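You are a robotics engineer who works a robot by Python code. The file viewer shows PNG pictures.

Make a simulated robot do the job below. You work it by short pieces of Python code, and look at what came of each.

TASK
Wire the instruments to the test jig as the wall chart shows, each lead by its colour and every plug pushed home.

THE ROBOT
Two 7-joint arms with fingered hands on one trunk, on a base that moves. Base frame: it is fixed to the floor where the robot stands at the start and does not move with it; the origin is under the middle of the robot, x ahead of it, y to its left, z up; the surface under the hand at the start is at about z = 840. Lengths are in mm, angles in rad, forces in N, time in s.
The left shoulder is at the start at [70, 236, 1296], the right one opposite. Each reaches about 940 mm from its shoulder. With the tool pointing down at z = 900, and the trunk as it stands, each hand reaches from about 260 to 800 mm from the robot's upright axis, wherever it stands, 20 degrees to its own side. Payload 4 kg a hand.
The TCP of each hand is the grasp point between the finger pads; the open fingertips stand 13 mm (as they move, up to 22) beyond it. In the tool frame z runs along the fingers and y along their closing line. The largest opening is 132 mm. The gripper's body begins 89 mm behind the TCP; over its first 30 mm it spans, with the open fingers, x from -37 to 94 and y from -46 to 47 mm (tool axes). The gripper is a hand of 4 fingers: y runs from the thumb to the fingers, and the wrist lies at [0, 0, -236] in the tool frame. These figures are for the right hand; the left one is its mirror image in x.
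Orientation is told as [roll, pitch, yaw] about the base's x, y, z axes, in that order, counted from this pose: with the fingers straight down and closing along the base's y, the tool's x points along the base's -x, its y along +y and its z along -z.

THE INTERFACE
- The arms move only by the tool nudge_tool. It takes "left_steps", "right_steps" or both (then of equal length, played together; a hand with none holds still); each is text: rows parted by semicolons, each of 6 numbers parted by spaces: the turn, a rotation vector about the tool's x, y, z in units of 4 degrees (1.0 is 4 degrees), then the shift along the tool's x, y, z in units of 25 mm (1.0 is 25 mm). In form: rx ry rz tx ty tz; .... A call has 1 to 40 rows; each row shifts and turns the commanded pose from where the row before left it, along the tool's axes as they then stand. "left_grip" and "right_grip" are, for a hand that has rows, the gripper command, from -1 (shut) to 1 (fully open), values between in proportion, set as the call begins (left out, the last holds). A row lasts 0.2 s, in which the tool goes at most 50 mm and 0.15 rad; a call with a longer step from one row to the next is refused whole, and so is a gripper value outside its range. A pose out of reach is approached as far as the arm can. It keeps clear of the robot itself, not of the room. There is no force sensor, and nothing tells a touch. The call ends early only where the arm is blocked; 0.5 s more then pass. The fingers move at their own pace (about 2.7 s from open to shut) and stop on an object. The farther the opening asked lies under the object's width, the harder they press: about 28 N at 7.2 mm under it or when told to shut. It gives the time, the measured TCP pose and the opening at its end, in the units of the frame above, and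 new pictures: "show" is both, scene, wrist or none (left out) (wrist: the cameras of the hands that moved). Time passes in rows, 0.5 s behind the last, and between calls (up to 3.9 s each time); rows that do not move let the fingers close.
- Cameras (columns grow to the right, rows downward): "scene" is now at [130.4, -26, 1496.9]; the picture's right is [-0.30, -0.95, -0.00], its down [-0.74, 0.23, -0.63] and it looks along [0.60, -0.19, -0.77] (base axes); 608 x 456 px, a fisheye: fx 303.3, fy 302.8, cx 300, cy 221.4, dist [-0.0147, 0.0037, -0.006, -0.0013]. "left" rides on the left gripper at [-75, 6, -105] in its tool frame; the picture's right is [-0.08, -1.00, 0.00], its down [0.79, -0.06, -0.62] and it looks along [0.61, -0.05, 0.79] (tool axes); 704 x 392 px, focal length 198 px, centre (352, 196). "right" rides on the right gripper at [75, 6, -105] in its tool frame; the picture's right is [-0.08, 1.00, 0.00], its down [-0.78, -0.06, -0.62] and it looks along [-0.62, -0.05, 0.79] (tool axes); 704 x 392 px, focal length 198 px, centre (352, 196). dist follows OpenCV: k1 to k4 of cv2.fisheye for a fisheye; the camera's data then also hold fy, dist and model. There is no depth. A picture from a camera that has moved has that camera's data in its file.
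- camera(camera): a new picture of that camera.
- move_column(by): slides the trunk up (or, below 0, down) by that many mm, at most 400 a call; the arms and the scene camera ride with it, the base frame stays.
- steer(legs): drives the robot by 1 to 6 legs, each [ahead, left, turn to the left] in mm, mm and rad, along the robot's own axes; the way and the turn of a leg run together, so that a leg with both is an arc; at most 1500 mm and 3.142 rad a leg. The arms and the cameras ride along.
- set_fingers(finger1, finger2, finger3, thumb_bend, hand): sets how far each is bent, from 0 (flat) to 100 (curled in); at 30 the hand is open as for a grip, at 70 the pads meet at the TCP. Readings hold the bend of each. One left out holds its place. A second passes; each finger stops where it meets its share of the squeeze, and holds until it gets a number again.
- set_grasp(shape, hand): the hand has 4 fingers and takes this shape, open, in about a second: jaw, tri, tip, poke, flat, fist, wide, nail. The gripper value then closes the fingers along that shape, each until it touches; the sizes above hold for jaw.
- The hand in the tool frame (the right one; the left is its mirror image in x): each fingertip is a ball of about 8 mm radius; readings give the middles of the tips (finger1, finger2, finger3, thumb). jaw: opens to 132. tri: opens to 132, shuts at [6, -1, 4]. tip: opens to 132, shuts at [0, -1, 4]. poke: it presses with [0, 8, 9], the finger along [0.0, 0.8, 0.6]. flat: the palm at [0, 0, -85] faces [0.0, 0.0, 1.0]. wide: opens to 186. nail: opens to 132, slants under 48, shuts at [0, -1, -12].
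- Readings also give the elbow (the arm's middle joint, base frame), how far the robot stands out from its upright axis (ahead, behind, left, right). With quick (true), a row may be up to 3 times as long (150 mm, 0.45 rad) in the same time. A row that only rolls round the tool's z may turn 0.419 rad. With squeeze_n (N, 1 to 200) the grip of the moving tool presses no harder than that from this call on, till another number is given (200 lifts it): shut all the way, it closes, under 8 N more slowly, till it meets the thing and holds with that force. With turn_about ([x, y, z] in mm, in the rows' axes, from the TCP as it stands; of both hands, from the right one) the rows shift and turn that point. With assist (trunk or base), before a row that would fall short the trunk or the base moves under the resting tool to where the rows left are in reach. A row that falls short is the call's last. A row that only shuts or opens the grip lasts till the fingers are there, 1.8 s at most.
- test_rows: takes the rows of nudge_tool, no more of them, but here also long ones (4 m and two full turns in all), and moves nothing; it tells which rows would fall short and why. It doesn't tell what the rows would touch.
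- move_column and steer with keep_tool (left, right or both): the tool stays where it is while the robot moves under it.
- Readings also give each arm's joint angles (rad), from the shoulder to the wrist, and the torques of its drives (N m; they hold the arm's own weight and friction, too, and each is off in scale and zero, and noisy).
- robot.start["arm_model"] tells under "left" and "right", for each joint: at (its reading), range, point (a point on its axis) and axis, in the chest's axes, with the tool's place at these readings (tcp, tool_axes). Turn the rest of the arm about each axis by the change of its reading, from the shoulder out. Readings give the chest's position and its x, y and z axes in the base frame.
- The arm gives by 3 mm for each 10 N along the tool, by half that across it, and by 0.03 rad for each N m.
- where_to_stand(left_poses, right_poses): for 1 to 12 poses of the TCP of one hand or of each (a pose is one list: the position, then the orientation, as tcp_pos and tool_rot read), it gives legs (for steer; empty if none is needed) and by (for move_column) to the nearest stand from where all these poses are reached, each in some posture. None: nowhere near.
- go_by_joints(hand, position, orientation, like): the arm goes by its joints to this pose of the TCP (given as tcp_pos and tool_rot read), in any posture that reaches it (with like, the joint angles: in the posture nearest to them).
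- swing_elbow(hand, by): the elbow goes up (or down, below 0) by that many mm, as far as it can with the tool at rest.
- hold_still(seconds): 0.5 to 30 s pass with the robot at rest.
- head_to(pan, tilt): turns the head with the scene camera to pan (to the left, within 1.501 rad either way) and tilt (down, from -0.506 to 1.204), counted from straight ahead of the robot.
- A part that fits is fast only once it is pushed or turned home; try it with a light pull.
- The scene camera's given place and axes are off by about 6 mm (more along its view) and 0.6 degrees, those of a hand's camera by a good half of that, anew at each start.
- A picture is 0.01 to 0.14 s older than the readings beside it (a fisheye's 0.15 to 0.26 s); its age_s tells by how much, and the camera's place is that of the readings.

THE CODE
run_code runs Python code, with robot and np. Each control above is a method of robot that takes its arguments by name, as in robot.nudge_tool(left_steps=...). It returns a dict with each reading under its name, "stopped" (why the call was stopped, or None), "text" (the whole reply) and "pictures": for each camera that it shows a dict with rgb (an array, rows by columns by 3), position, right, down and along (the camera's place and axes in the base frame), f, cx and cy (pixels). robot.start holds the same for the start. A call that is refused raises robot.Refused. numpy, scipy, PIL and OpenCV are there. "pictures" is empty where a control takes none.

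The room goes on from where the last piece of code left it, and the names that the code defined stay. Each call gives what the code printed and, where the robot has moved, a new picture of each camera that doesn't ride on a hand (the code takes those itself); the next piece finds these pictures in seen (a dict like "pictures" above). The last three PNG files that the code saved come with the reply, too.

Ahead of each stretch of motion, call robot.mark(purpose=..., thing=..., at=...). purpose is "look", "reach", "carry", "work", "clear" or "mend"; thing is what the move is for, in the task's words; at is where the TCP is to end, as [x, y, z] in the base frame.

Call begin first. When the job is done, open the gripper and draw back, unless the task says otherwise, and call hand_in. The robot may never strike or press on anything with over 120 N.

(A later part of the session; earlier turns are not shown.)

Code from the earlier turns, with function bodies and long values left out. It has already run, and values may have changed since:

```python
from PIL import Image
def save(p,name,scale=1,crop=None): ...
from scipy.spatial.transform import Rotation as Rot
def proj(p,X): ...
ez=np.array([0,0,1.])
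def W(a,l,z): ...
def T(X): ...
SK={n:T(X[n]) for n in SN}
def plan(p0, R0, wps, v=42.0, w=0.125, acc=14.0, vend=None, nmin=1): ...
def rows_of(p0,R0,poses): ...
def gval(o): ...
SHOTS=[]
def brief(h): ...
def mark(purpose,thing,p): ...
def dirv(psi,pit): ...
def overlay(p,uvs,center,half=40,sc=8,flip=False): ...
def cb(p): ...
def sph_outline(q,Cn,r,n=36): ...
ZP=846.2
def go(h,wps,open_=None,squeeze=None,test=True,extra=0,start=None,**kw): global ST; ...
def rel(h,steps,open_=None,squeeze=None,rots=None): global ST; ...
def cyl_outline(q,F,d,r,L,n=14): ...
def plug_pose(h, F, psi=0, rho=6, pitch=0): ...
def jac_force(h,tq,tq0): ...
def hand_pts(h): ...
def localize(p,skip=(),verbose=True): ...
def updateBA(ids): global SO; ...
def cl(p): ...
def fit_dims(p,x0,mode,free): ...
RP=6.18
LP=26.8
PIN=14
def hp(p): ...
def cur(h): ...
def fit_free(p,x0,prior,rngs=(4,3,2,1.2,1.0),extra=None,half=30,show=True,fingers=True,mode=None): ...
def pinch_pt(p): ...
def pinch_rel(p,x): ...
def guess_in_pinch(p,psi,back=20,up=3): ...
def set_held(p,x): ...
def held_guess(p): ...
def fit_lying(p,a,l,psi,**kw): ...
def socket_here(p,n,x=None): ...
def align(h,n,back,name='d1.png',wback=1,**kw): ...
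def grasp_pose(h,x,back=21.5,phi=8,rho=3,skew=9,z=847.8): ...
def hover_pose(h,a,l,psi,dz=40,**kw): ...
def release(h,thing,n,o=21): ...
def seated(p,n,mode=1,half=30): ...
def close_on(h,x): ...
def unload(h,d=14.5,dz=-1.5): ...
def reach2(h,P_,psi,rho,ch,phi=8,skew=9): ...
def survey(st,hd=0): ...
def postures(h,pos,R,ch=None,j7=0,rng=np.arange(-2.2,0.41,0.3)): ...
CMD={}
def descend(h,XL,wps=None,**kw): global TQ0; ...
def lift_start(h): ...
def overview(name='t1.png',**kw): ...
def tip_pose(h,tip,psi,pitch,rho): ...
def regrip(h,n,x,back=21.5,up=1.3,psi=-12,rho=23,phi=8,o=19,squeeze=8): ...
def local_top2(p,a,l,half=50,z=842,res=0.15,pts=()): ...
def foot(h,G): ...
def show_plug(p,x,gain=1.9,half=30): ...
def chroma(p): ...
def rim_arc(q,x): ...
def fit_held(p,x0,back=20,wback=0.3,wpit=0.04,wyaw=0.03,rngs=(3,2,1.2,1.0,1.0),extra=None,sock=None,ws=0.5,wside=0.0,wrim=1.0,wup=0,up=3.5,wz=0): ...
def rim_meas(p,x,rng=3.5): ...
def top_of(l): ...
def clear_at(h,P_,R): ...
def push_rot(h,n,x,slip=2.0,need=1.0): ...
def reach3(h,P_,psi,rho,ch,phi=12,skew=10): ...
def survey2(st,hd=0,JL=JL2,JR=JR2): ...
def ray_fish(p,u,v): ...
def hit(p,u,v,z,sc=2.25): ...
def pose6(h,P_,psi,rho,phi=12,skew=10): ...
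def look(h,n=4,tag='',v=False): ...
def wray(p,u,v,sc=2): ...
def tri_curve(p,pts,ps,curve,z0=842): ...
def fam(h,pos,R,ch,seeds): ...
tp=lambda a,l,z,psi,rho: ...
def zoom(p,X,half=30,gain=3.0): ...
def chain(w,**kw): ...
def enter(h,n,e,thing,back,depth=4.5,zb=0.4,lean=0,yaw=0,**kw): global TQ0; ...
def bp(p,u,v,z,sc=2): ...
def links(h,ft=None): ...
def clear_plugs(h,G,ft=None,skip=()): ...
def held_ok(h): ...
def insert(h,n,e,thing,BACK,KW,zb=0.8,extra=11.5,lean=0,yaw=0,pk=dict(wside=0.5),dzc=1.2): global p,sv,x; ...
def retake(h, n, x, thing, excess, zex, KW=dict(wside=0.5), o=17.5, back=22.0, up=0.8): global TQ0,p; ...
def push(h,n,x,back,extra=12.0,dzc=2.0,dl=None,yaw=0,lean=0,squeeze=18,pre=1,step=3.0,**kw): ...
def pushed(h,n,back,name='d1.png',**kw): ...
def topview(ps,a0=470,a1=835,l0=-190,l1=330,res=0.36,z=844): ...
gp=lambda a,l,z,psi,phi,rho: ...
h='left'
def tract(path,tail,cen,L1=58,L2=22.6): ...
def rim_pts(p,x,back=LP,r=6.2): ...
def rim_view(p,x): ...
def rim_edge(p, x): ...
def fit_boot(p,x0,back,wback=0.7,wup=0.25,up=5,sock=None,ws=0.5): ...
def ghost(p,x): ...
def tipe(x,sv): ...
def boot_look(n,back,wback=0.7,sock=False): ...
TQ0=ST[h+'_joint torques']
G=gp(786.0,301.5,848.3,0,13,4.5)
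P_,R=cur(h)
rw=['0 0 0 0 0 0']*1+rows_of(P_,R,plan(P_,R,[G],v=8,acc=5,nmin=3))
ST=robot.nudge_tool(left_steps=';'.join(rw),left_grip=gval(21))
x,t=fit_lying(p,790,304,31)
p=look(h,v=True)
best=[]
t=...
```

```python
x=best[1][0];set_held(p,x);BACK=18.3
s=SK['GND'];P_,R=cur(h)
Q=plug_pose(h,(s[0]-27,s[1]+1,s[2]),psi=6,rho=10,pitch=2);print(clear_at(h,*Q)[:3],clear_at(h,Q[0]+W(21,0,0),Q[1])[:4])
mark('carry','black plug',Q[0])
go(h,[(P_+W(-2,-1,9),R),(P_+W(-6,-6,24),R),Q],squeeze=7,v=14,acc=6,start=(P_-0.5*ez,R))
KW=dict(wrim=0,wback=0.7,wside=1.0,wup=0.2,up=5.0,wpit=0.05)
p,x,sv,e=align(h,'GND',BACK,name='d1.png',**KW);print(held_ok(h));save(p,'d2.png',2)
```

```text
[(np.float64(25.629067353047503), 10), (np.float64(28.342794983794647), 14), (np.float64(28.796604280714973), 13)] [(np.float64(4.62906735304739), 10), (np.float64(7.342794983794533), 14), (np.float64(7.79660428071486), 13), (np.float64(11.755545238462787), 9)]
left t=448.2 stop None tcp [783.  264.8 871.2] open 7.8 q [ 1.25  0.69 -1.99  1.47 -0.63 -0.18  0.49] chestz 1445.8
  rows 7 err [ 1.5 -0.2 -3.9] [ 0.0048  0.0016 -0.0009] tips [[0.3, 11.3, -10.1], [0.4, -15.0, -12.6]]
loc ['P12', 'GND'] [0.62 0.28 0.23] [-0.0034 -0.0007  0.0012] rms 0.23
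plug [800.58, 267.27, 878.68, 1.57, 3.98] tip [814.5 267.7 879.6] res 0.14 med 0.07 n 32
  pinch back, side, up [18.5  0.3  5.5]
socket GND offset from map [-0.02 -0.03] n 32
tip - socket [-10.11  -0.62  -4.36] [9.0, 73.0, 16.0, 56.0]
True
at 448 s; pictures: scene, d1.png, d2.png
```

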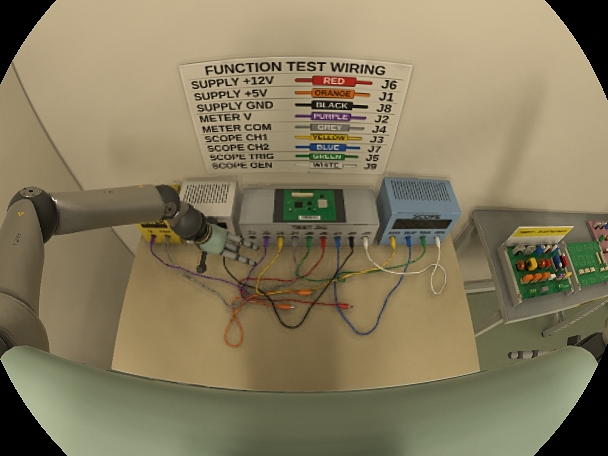

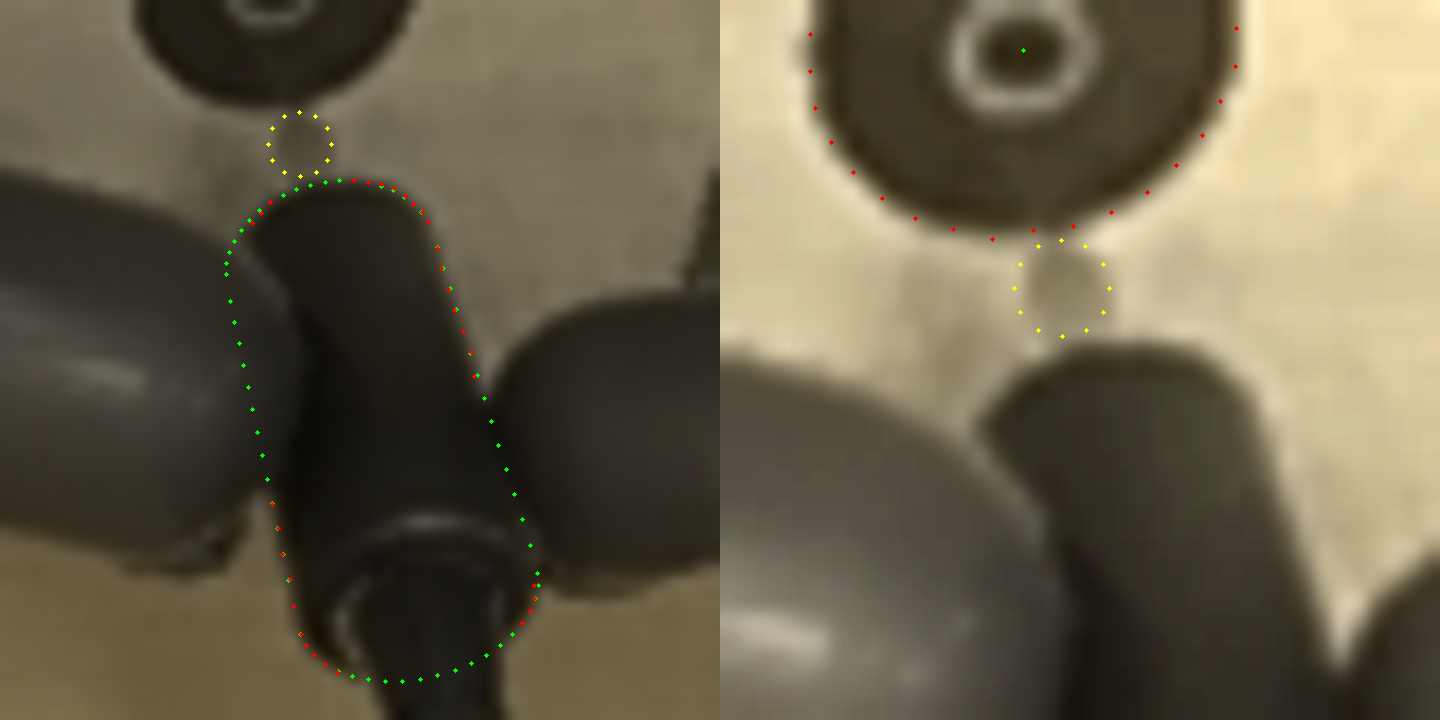

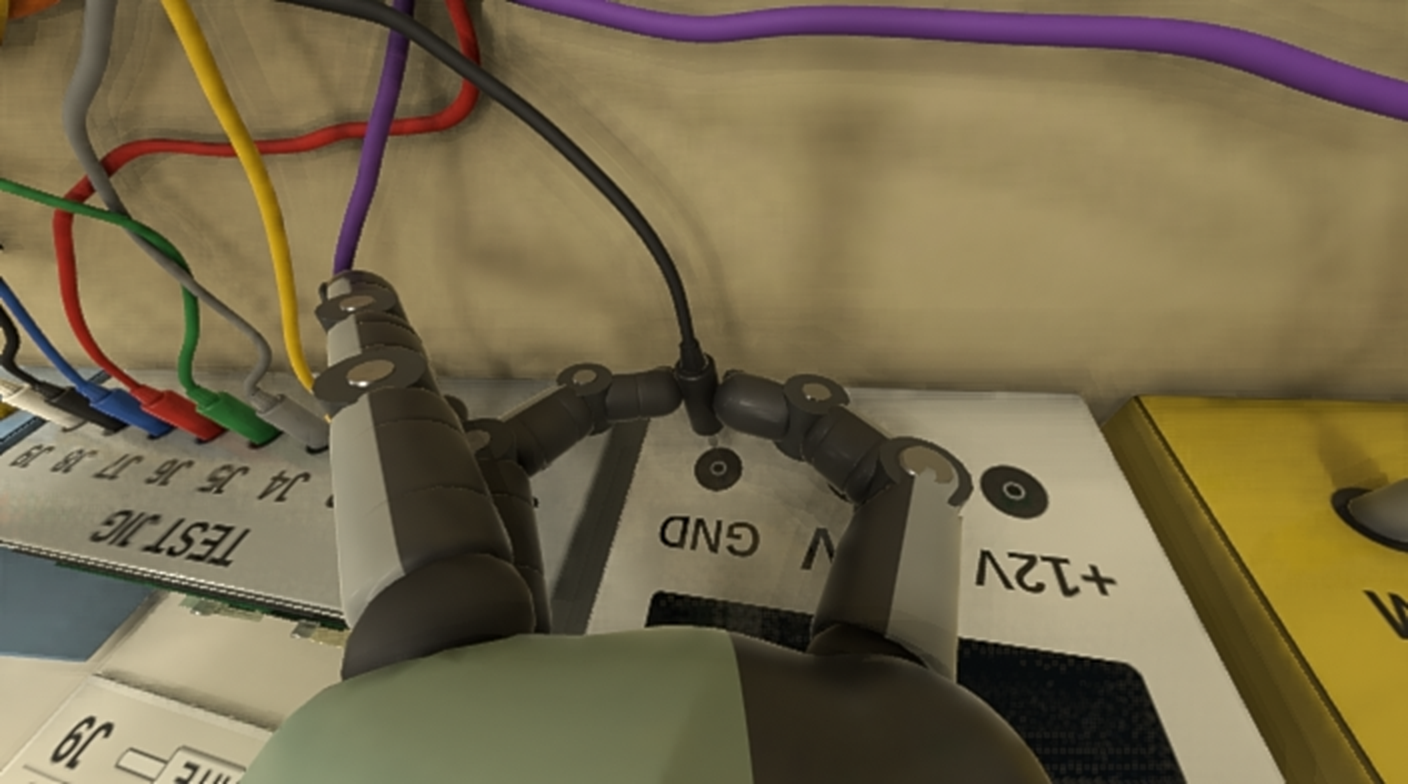

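```python
P_,R=cur(h);BACK=18.5;KW['up']=5.5
mark('work','black plug',P_+W(-e[0]+14,-e[1],-e[2]))
rel(h,[(3.5,0.6,3.0),(3.2,0.5,1.6)])
p,x,sv,e=align(h,'GND',BACK,name='d1.png',**KW);print(held_ok(h))
```

```text
left t=449.0 stop None tcp [790.5 263.4 877.1] open 7.8 q [ 1.26  0.69 -1.98  1.46 -0.64 -0.16  0.49] chestz 1445.8
  asked [6.7 1.1 4.6] moved [ 7.6 -0.5  5.7] turned [ 0.1  -0.2   0.02] tips [[0.3, 11.3, -10.1], [0.4, -15.0, -12.6]] tq [16.97, 1.95, 8.94, 1.48, 0.72, 0.02, -0.1]
loc ['P12', 'GND'] [-0.83  1.1  -0.25] [-0.0018  0.0004  0.0014] rms 0.19
plug [807.73, 268.65, 885.22, 4.36, 8.17] tip [821.6 269.7 887.2] res 0.36 med 0.12 n 34
  pinch back, side, up [18.6  0.4  5.9]
socket GND offset from map [ 0.02 -0.17] n 21
tip - socket [-3.1   1.39  3.34] [9.0, 73.0, 16.0, 56.0]
True
at 449 s; pictures: scene, d1.png
```

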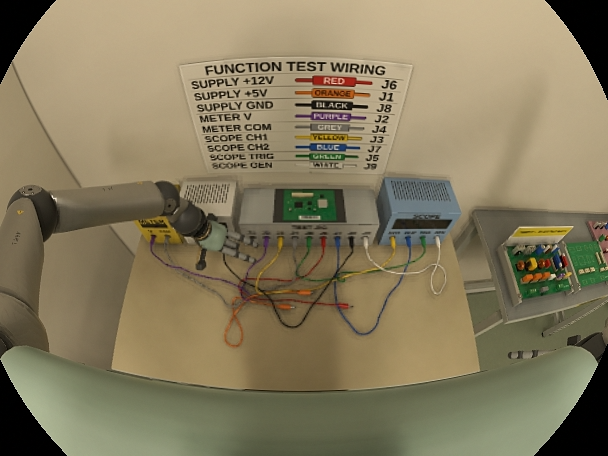

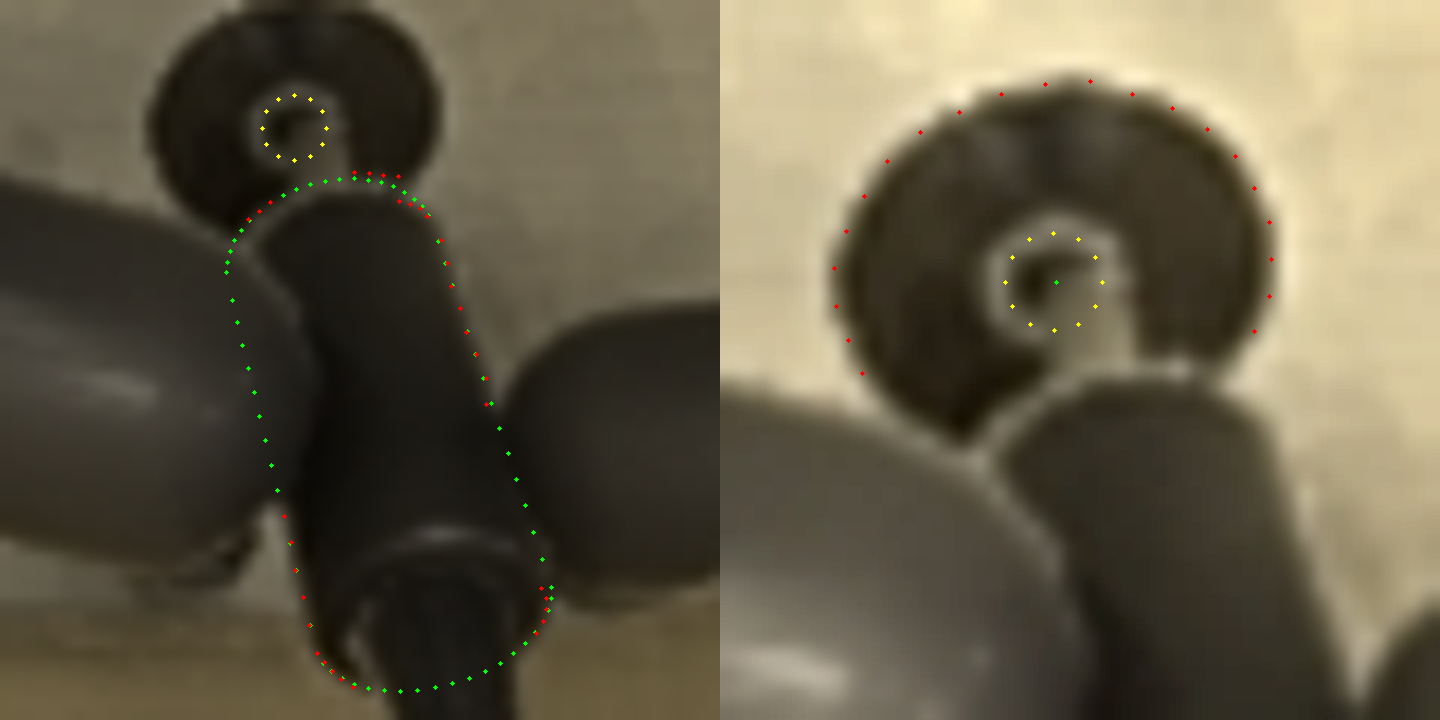

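```python
L=[s for s in SHOTS if s.get('cam')=='left'] if isinstance(SHOTS,list) else None
print([round(s['st']['time_s'],1) for s in L[-4:]],L[-2].keys())
def carry_fit(p0,x0,p1):
    q0,q1=cl(p0),cl(p1)
    A=np.stack([q0['right'],q0['down'],q0['along']],1);B=np.stack([q1['right'],q1['down'],q1['along']],1);M=B@A.T
    F=T(np.array(q1['position'])+M@(W(*x0[:3])-np.array(q0['position'])));d=T(M@dirv(x0[3],x0[4]))
    return np.array([*F,np.degrees(np.arctan2(d[1],d[0])),np.degrees(np.arcsin(d[2]))])
PG=L[-2];XG=np.array([800.58,267.27,878.68,1.57,3.98])
def rigid(h,n,p=None,name='d1.png'):
    p=p or look(h,v=True);x=carry_fit(PG,XG,p);sv,c,tg=socket_here(p,n,x);q=cl(p);d=dirv(x[3],x[4])
    e=T(W(*x[:3])+PIN*d)-sv;print(np.round(x,2),'tip - socket',np.round(e,2))
    pin=sph_outline(q,W(*x[:3])+d*(PIN-2),2.0,12)
    t=overlay(p,[(cyl_outline(q,W(*x[:3]),d,RP+0.1,LP+0.2)[0],(0,255,0)),(pin,(255,255,0))],proj(q,W(*x[:3])-8*d),30,12,True)
    t2=overlay(p,[(tg,(255,0,0)),(c,(0,255,0)),(pin,(255,255,0))],proj(q,W(*x[:3])+8*d),20,18,True)
    Image.fromarray(np.clip(np.hstack([t,t2]).astype(float)*1.8,0,255).astype(np.uint8)).save(name);set_held(p,x);return p,x,sv,e
p,x,sv,e=rigid(h,'GND',p)
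```

```text
[444.9, 446.4, 448.2, 449.0] dict_keys(['position', 'right', 'down', 'along', 'f', 'cx', 'cy', 'age_s', 'rgb', 'cam', 'tag', 'st', 'id', 'good', 'b'])
socket GND offset from map [ 0.02 -0.17] n 21
[807.37 267.86 884.24   1.67   4.16] tip - socket [-3.32 -0.05  1.4 ]
at 449 s; pictures: d1.png
```

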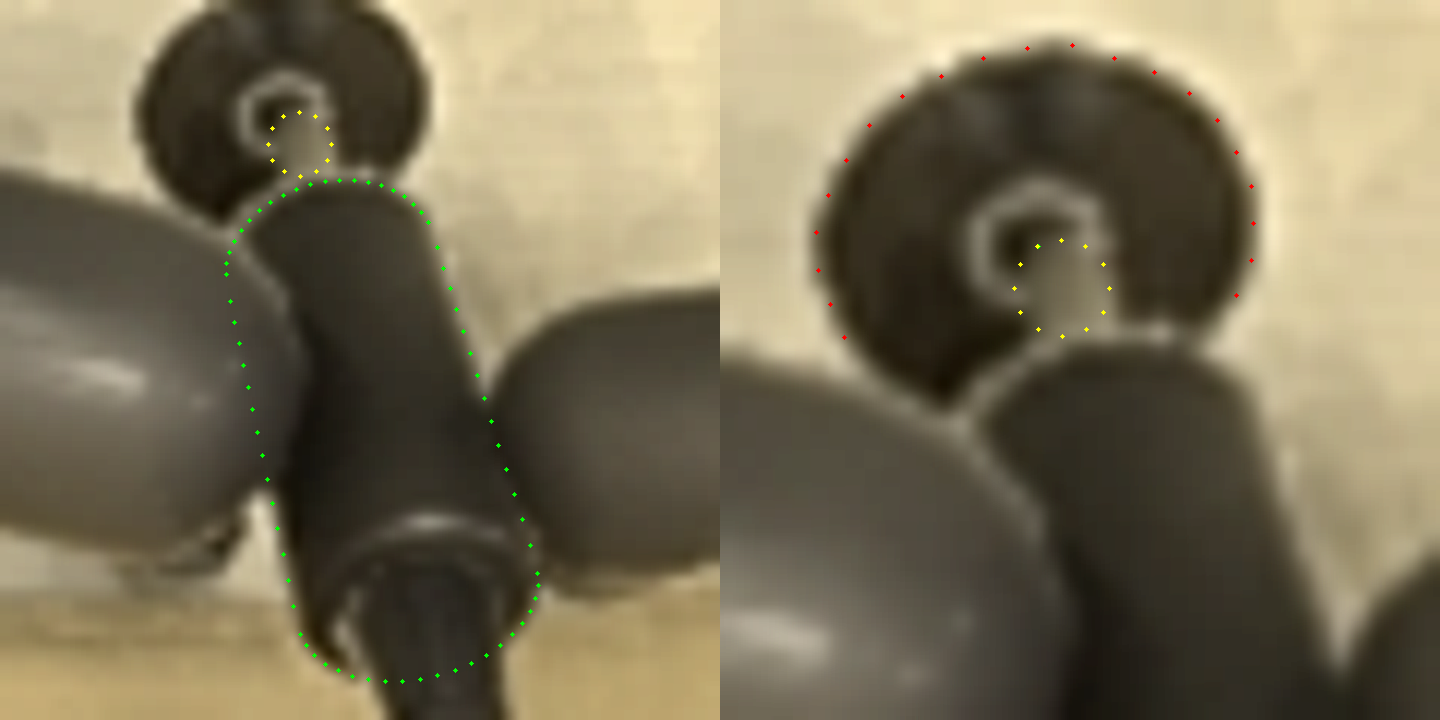

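```python
TQ0=ST[h+'_joint torques']
rel(h,[(0.8,0.2,-1.0),(1.7,0.1,-0.2)])
p,x,sv,e=rigid(h,'GND')
```

```text
left t=449.8 stop None tcp [792.5 264.8 876.5] open 7.8 q [ 1.26  0.68 -1.98  1.44 -0.64 -0.16  0.49] chestz 1445.8
  asked [ 2.5  0.3 -1.2] moved [ 1.3 -1.1 -0.9] turned [ 0.07  0.12 -0.09] tips [[0.3, 11.3, -10.1], [0.4, -15.0, -12.6]] tq [16.8, 1.78, 9.09, 1.35, 0.82, 0.06, -0.1]
loc ['P12', 'GND'] [ 0.42  1.29 -0.52] [-0.0018  0.0001  0.0014] rms 0.17
socket GND offset from map [-0.05 -0.13] n 21
[809.18 268.05 882.85   1.66   4.04] tip - socket [-1.51  0.21 -0.07]
at 450 s; pictures: scene, d1.png
```

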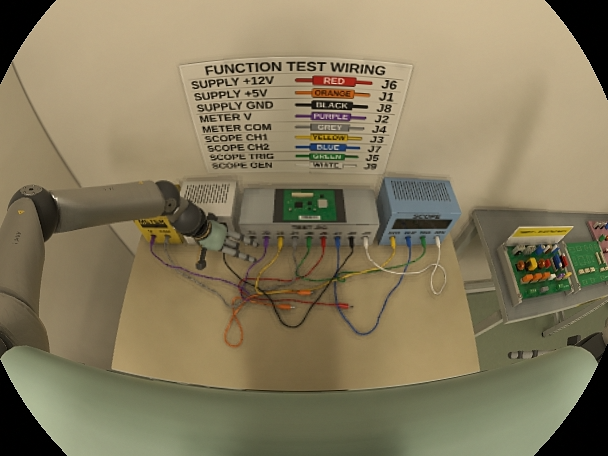

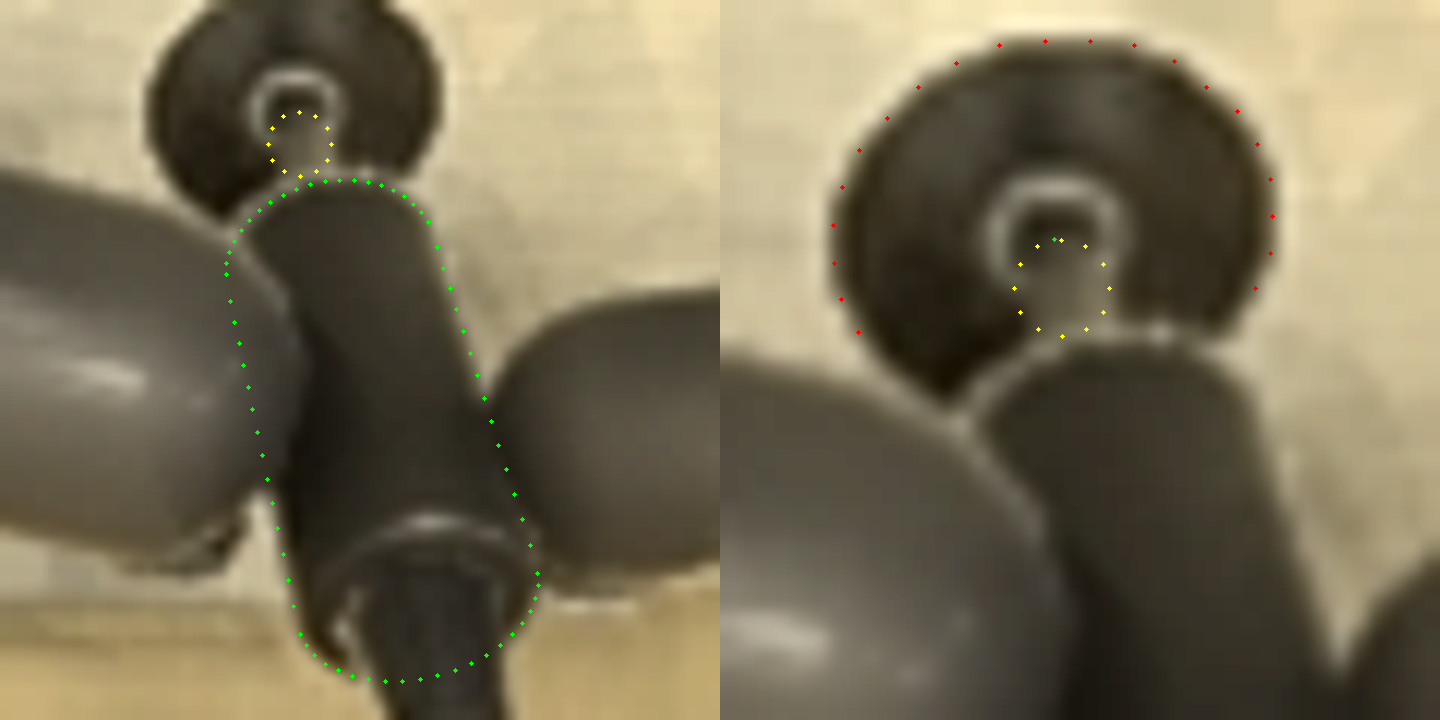

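```python
rel(h,[(2.0,0,0.15),(2.0,0,0.15),(1.5,0,0.1)])
print(jac_force(h,ST[h+'_joint torques'],TQ0)[0])
p,x,sv,e=rigid(h,'GND');print(held_ok(h))
```

```text
left t=450.7 stop None tcp [797.5 265.5 875.5] open 7.8 q [ 1.26  0.67 -1.97  1.42 -0.65 -0.14  0.48] chestz 1445.8
  asked [5.5 0.  0.4] moved [ 5.5 -0.5 -0.7] turned [ 0.16  0.02 -0.01] tips [[0.3, 11.3, -10.1], [0.4, -15.0, -12.6]] tq [18.57, 1.64, 9.78, 0.89, 1.16, -0.18, -0.14]
[ 2.1 -0.3  0.6]
loc ['P12', 'GND'] [-0.13  1.2   0.65] [-0.0011 -0.0004  0.0013] rms 0.12
socket GND offset from map [ 0.03 -0.21] n 19
[814.66 268.75 882.88   1.72   4.04] tip - socket [3.97 0.85 0.04]
True
at 451 s; pictures: scene, d1.png
```

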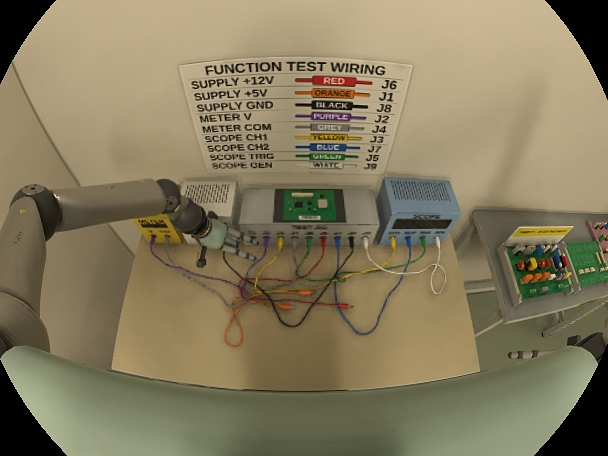

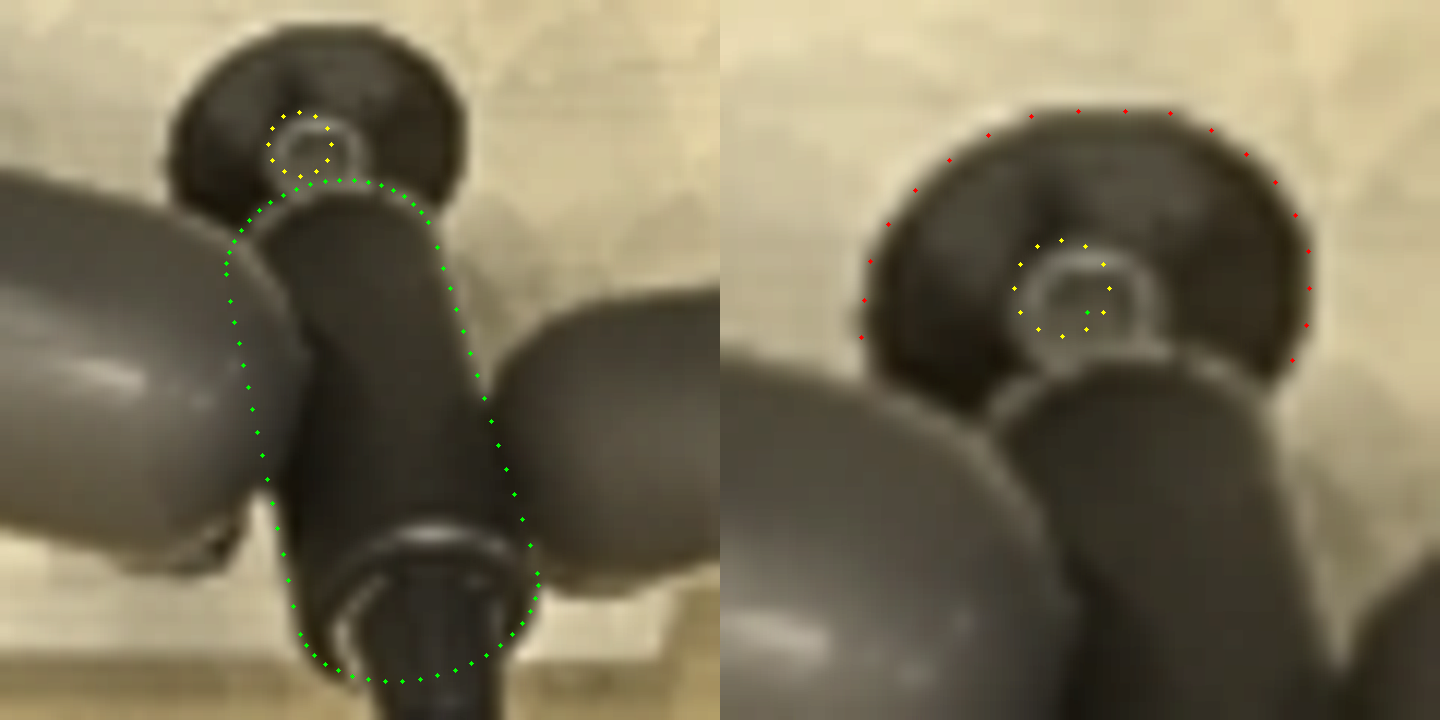

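```python
rel(h,[(1,0,0.4),(2.2,0,0.5),(2.2,0,0.4),(2.1,0,0.3)],squeeze=12)
print(jac_force(h,ST[h+'_joint torques'],TQ0)[0],held_ok(h))
p,x=pushed(h,'GND',17.5,wside=0.5);print(clear_at(h,*cur(h))[:3])
```

```text
left t=451.9 stop None tcp [803.1 267.1 877. ] open 6.4 q [ 1.26  0.66 -1.97  1.4  -0.65 -0.13  0.48] chestz 1445.0
  asked [ 7.5 -0.   1.6] moved [6.4 0.9 2. ] turned [0.09 0.2  0.03] tips [[0.4, 9.4, -11.0], [0.4, -15.0, -12.6]] tq [21.11, 1.33, 11.86, -0.28, 2.36, -0.61, -0.12]
[ 6.6 -1.1  0.7] True
loc ['P12', 'GND'] [-1.14  0.42 -0.51] [-0.0021  0.0008  0.0013] rms 0.12
socket GND offset from map [0.01 0.1 ] n 16
plug [820.87, 268.4, 883.58, -1.33, 9.08] tip [834.7 268.1 885.8] res 0.35 med 0.13 n 31
  pinch back, side, up [18.7 -0.7  8.6]
GAP 3.8 [18.0, 74.0, 26.0, 89.0]
[(np.float64(3.8724445479815586), 10), (np.float64(6.370855655224432), 14), (np.float64(6.807994434697093), 13)]
at 452 s; pictures: scene, d1.png
```

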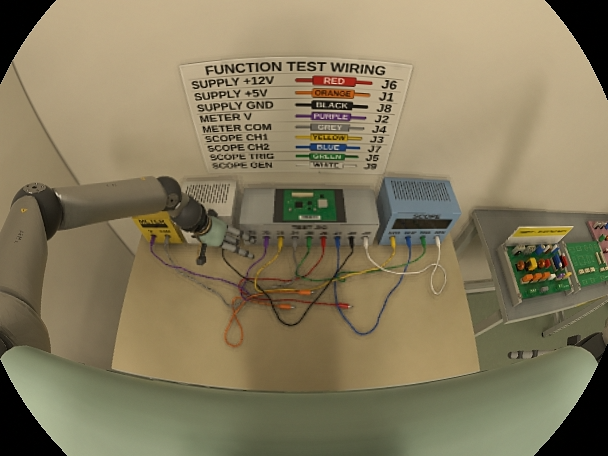

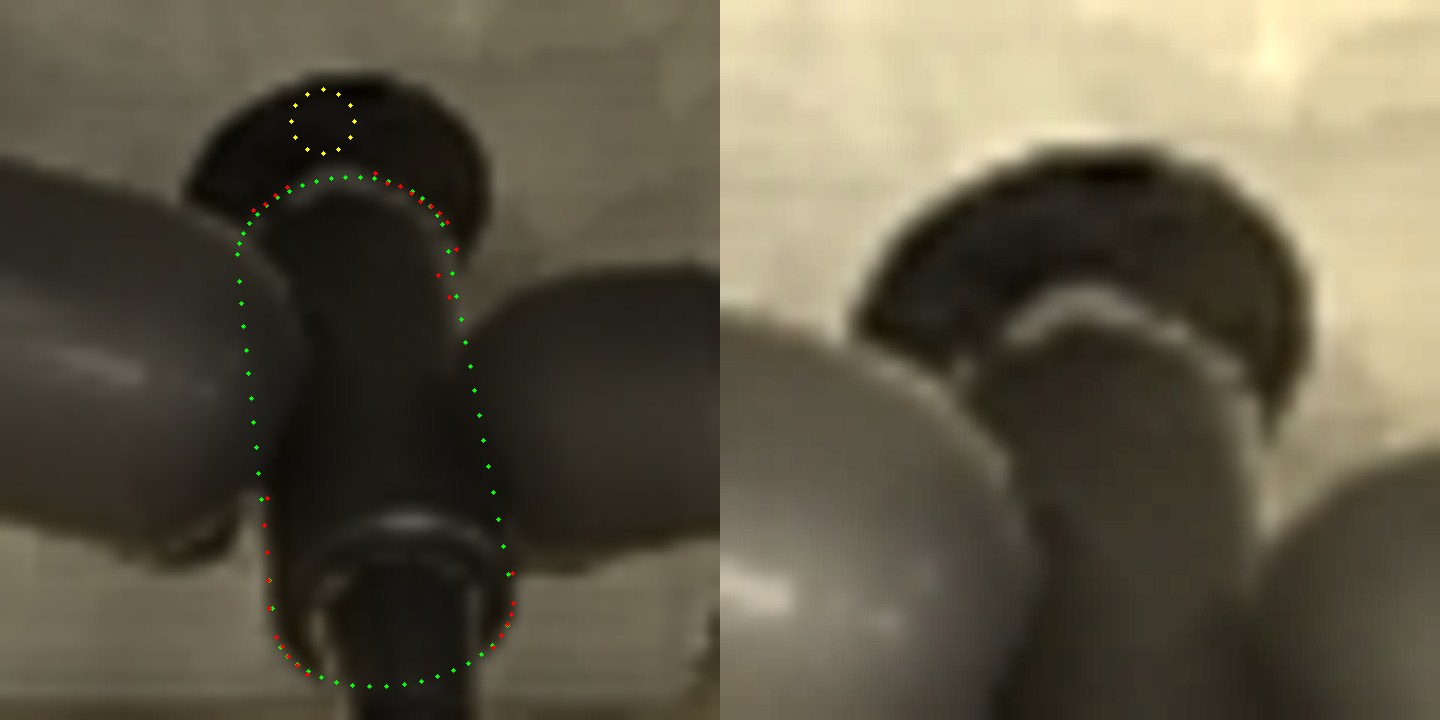

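```python
x=np.array([819.9,268.3,883.8,-1,4.5]);print(pinch_rel(p,x))
p,x=retake(h,'GND',x,'black plug',excess=1.5,zex=0.0)
print(held_ok(h))
```

```text
[18.32046905 -1.33867086  6.80795306]
left t=453.7 stop None tcp [801.3 265.1 872. ] open 18.7 q [ 1.25  0.66 -1.97  1.4  -0.64 -0.14  0.47] chestz 1445.7
  asked [-5.2 -0.  -6. ] moved [-1.7 -2.9 -6.6] turned [ 0.1  -0.26 -0.29] tips [[0.5, 17.7, -11.0], [0.1, -19.2, -13.7]] tq [17.54, 2.66, 8.9, 1.44, 0.74, -0.04, -0.04]
loc ['P12', 'GND'] [-0.36  1.64  1.07] [-0.0021 -0.0004  0.0027] rms 0.22
socket GND offset from map [-0.05 -0.15] n 21
plug [820.53, 268.32, 883.32, 3.12, 9.43] tip [834.3 269.1 885.6] res 0.41 med 0.19 n 54
  pinch back, side, up [21.4  0.   4.5]
left t=454.3 stop None tcp [800.6 263.5 868.2] open 18.4 q [ 1.24  0.66 -1.97  1.4  -0.64 -0.14  0.47] chestz 1445.7
  asked [-0.6 -0.8 -3.7] moved [ 0.3 -1.2 -4.2] turned [ 0.01 -0.05 -0.13] tips [[0.5, 17.7, -11.0], [0.1, -19.2, -13.7]] tq [17.43, 1.82, 9.04, 1.65, 0.75, -0.06, -0.08]
left t=455.8 stop None tcp [800.6 263.6 868. ] open 8.4 q [ 1.24  0.66 -1.97  1.39 -0.64 -0.14  0.47] chestz 1445.7
  asked [0. 0. 0.] moved [-0.1  0.1 -0.1] turned [-0.02  0.02  0.05] tips [[-0.6, 9.9, -12.8], [0.4, -14.5, -13.5]] tq [17.62, 2.07, 9.09, 2.33, 0.93, 0.2, -0.11]
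loc ['P12', 'GND'] [-1.39  0.68  0.6 ] [-0.0015  0.0003  0.0016] rms 0.15
socket GND offset from map [-0.01 -0.05] n 22
plug [819.71, 268.53, 884.29, -0.61, 0.65] tip [833.7 268.4 884.4] res 0.49 med 0.19 n 34
  pinch back, side, up [22.1 -1.  -2.9]
  lean 1.0 yaw -0.0 clear [(np.float64(2.1), 10), (np.float64(3.2), 13), (np.float64(3.2), 14)]
left t=458.0 stop None tcp [810.1 266.3 861.7] open 0.0 q [ 1.23  0.63 -1.97  1.33 -0.64 -0.11  0.45] chestz 1445.2
  asked [16.9 -0.2  1.4] moved [ 9.8  0.1 -5.2] turned [ 0.39  0.2  -0.34] tips [[0.5, 5.2, -12.0], [0.6, -8.1, -13.9]] tq [27.55, 1.47, 16.08, -0.59, 4.32, -0.98, -0.16]
  force [11.4 -1.3  6.8] torque [-0.27  0.54 -0.07]
loc ['P12', 'GND'] [-0.47  1.64  0.23] [-0.0043  0.      0.0041] rms 0.49
socket GND offset from map [-0.01 -0.12] n 19
plug [818.8, 269.01, 885.45, -7.53, -14.05] tip [832.3 267.2 882. ] res 0.59 med 0.17 n 34
  pinch back, side, up [  9.2  -1.1 -11.9]
GAP 5.8 [26.0, 76.0, 27.0, 91.0]
False
at 458 s; pictures: scene, d0.png, d1.png
```

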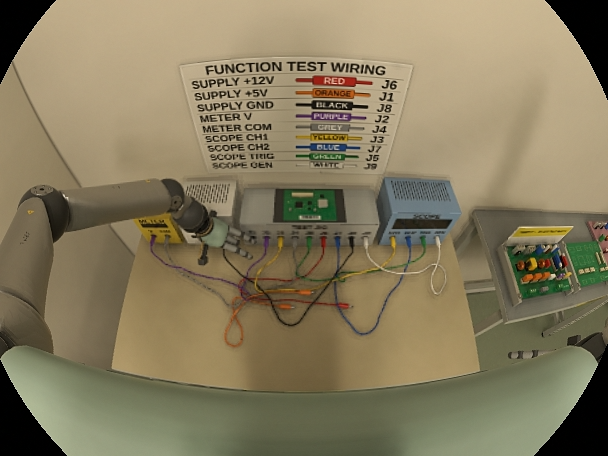

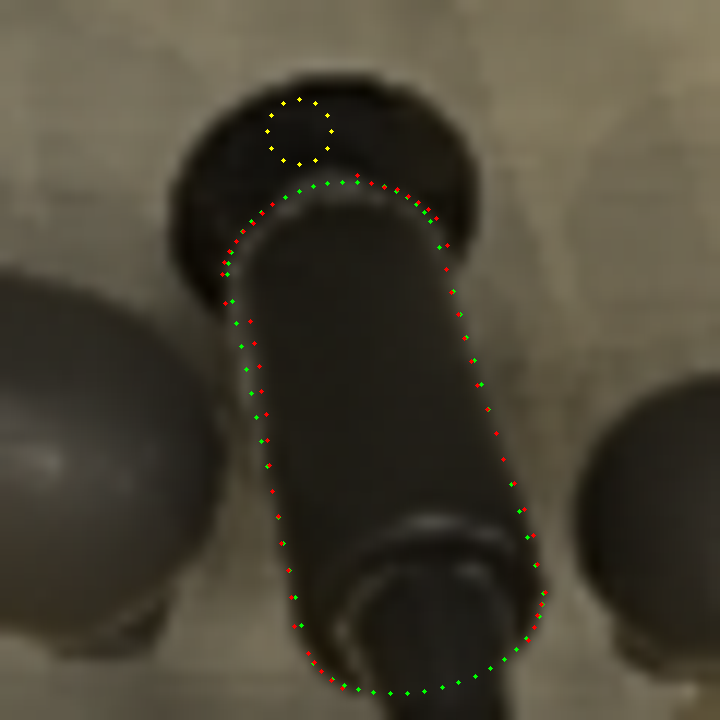

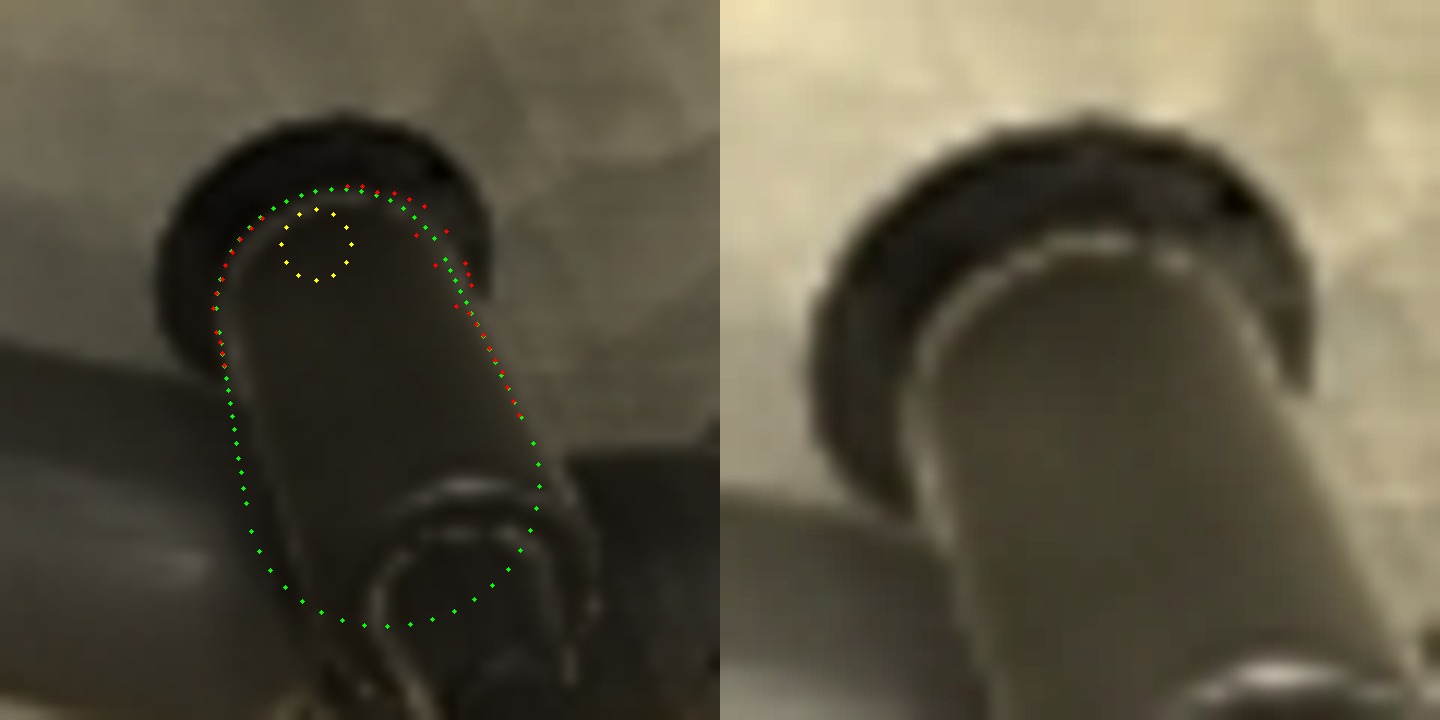

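```python
save(p,'d3.png',2)
mark('mend','black plug',cur(h)[0]+W(-9,0,10))
rel(h,[(-4,0,-2),(-5,0,0),(-5,0,1),(-3,0,2)],open_=19)
print(jac_force(h,ST[h+'_joint torques'],TQ0)[0])
p=look(h,v=True);save(p,'d2.png',2);sv=socket_here(p,'GND',[821,268.3,884,0,0])[0]
ts=[]
for a0 in(820,823.5):
    xx,t=fit_held(p,[a0,sv[1],sv[2],0,1],back=22,wback=0,sock=sv,ws=1.5,wrim=0,wpit=0.5,wyaw=0.2);ts.append(t)
Image.fromarray(np.clip(np.hstack(ts)*1.8,0,255).astype(np.uint8)).save('d1.png')
```

```text
left t=459.3 stop None tcp [800.5 264.1 870.3] open 21.1 q [ 1.24  0.66 -1.96  1.4  -0.64 -0.14  0.47] chestz 1445.8
  asked [-17.  -0.   1.] moved [-10.3  -2.9   6.3] turned [ 0.01 -0.24 -0.09] tips [[0.3, 18.1, -11.8], [0.0, -19.7, -12.8]] tq [17.83, 2.46, 8.74, 1.6, 0.71, 0.0, -0.09]
[ 0.8  0.8 -0.8]
loc ['P12', 'GND'] [0.54 0.7  0.48] [-0.0036 -0.0006  0.0026] rms 0.07
socket GND offset from map [-0.02 -0.06] n 21
plug [821.39, 268.35, 883.98, 2.32, 1.45] tip [835.4 268.9 884.3] res 0.54 med 0.23 n 54
  pinch back, side, up [24.2  0.  -0.9]
plug [821.4, 268.34, 883.98, 2.32, 1.45] tip [835.4 268.9 884.3] res 0.54 med 0.23 n 54
  pinch back, side, up [24.2  0.  -0.9]
at 459 s; pictures: scene, d3.png, d2.png, d1.png
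```

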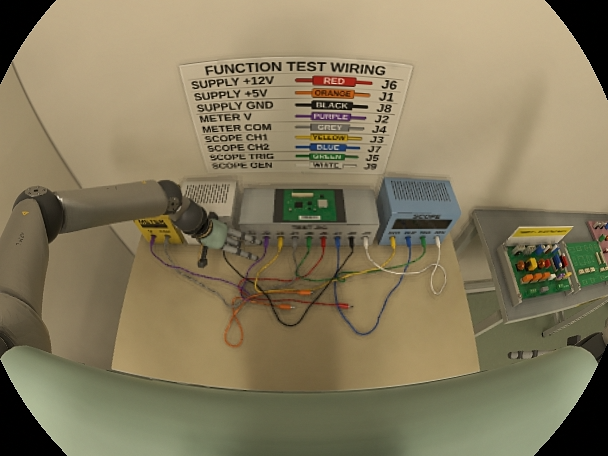

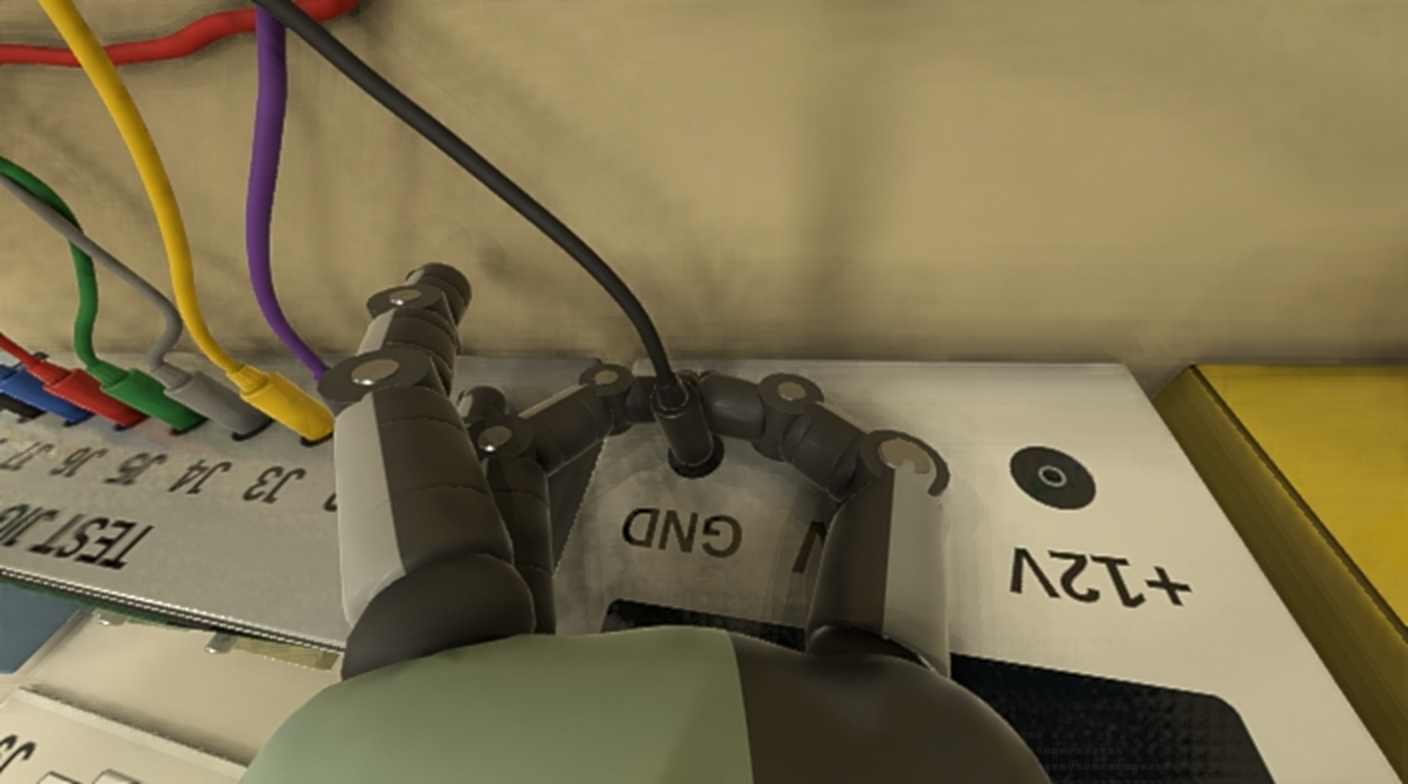

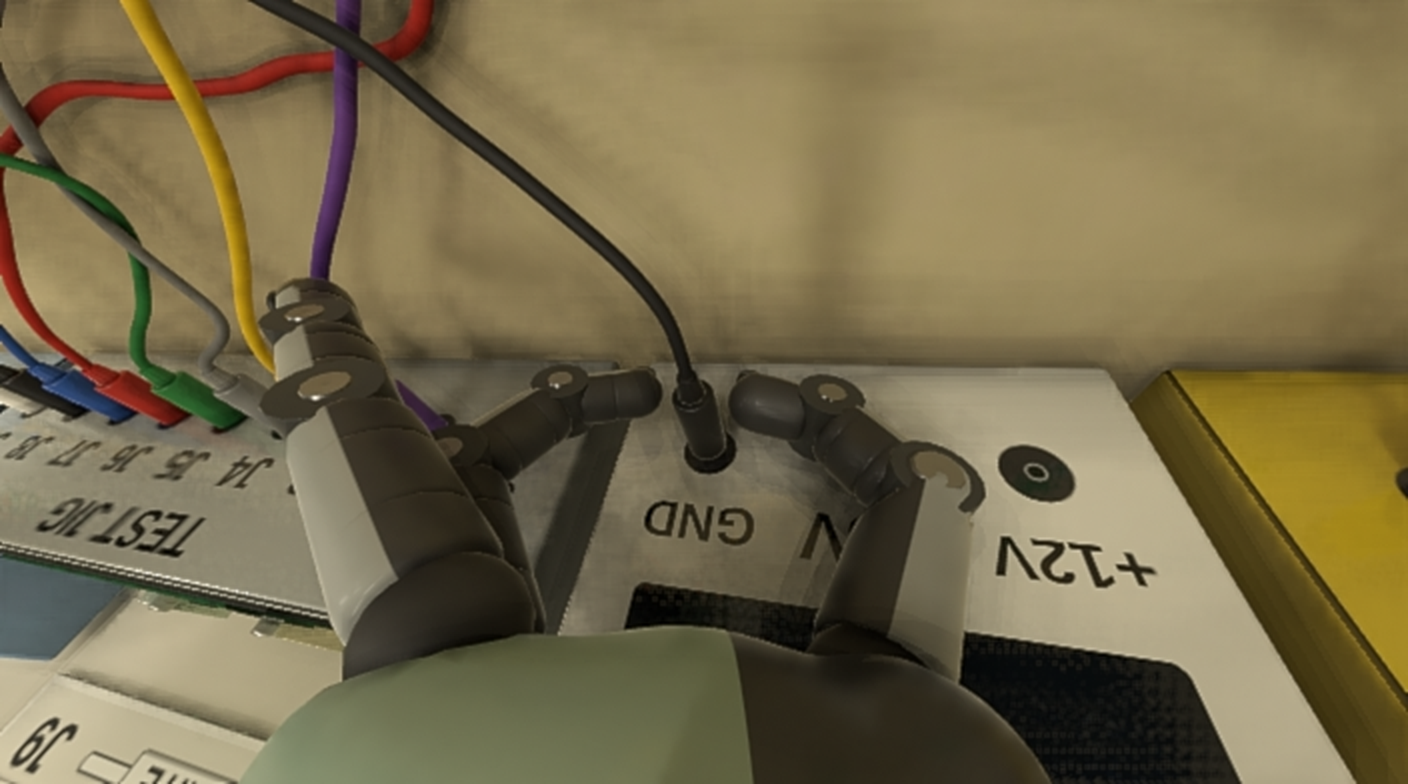

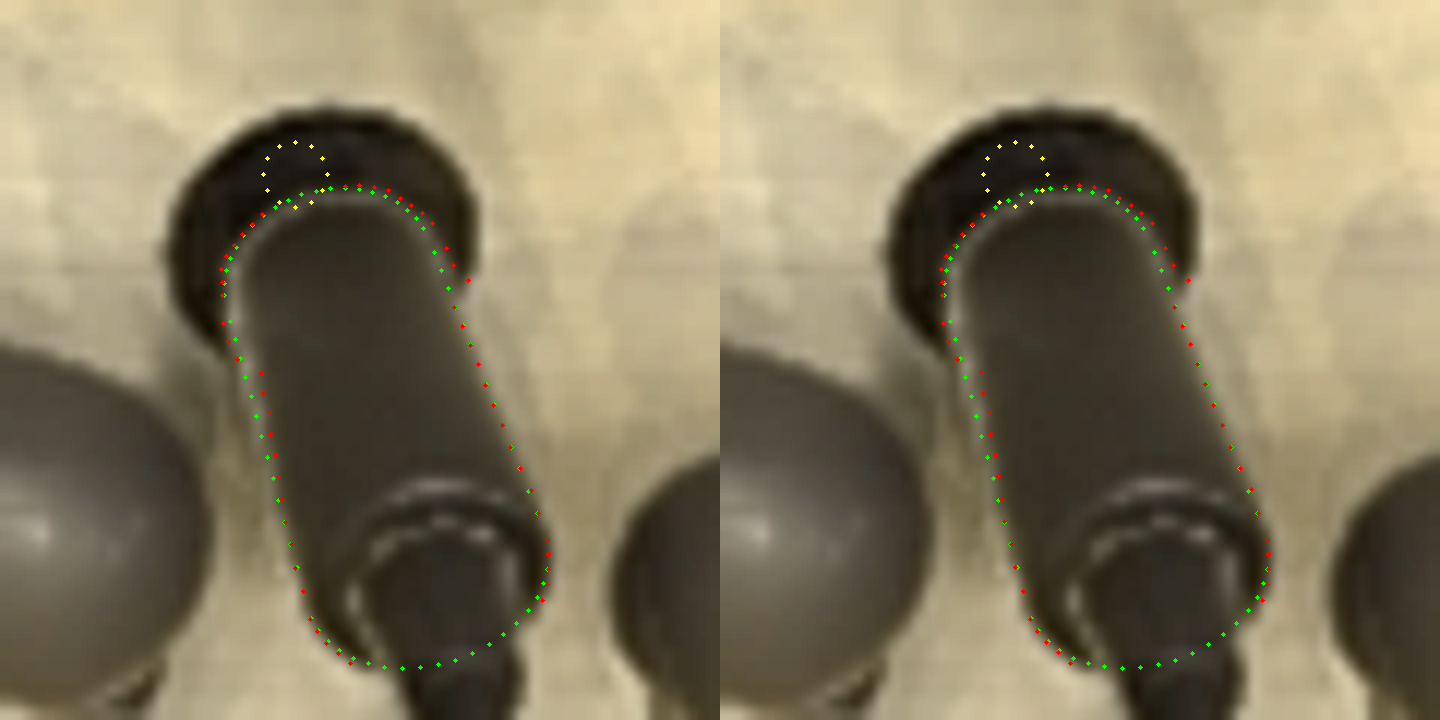

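```python
P_,R=cur(h);rv=np.array([0,-2.0,2.5]);R2=Rot.from_rotvec(W(*np.radians(rv))).as_matrix()@R
print(clear_at(h,P_+W(6,0,2),R2)[:5])
rel(h,[(1.0,0,0.9),(1.2,0,0.8)],rots=[rv/2]*2,open_=17.5)
rel(h,[(0,0,0)]*2,open_=0,squeeze=14);TQ0=ST[h+'_joint torques']
p=look(h,v=True);sv=socket_here(p,'GND',xx)[0]
x,t=fit_held(p,[821,sv[1],sv[2],0,1],back=22,wback=0,sock=sv,ws=1.5,wrim=0,wpit=0.5,wyaw=0.2);set_held(p,x)
Image.fromarray(np.clip(t*1.8,0,255).astype(np.uint8)).save('d1.png');print(held_ok(h),clear_at(h,*cur(h))[:4])
```

```text
[(np.float64(5.4901340541970285), 13), (np.float64(6.864096116838255), 10), (np.float64(7.134192052099593), 14), (np.float64(10.801614642581853), 3), (np.float64(11.498709723791194), 9)]
left t=460.2 stop None tcp [801.4 265.1 870.4] open 16.5 q [ 1.25  0.68 -1.98  1.44 -0.61 -0.2   0.51] chestz 1444.7
  asked [ 2.2 -0.   1.7] moved [ 2.5 -0.7  1.5] turned [ 0.43 -1.92  2.12] tips [[0.2, 15.1, -11.3], [1.4, -18.1, -13.0]] tq [17.48, 2.18, 9.29, 1.69, 0.94, -0.02, -0.11]
left t=462.4 stop None tcp [800.8 264.2 871.1] open 7.1 q [ 1.25  0.68 -1.98  1.44 -0.61 -0.2   0.51] chestz 1444.4
  asked [0. 0. 0.] moved [-1.6  2.  -0.2] turned [-0.03  0.07 -0.05] tips [[0.5, 10.9, -11.2], [0.2, -13.8, -13.3]] tq [18.19, 1.8, 10.23, 2.38, 1.42, 0.18, -0.13]
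loc ['P12', 'GND'] [ 0.36 -0.31  0.09] [-0.0036 -0.0002  0.0016] rms 0.05
socket GND offset from map [ 0.02 -0.05] n 18
plug [822.39, 268.17, 884.04, 1.73, 1.06] tip [836.4 268.6 884.3] res 0.38 med 0.18 n 32
  pinch back, side, up [24.1 -1.1  0.3]
True [(np.float64(10.302020642200773), 2), (np.float64(11.02346959966394), 13), (np.float64(11.072112326337447), 10), (np.float64(12.456186610210807), 14)]
at 462 s; pictures: scene, d1.png
```

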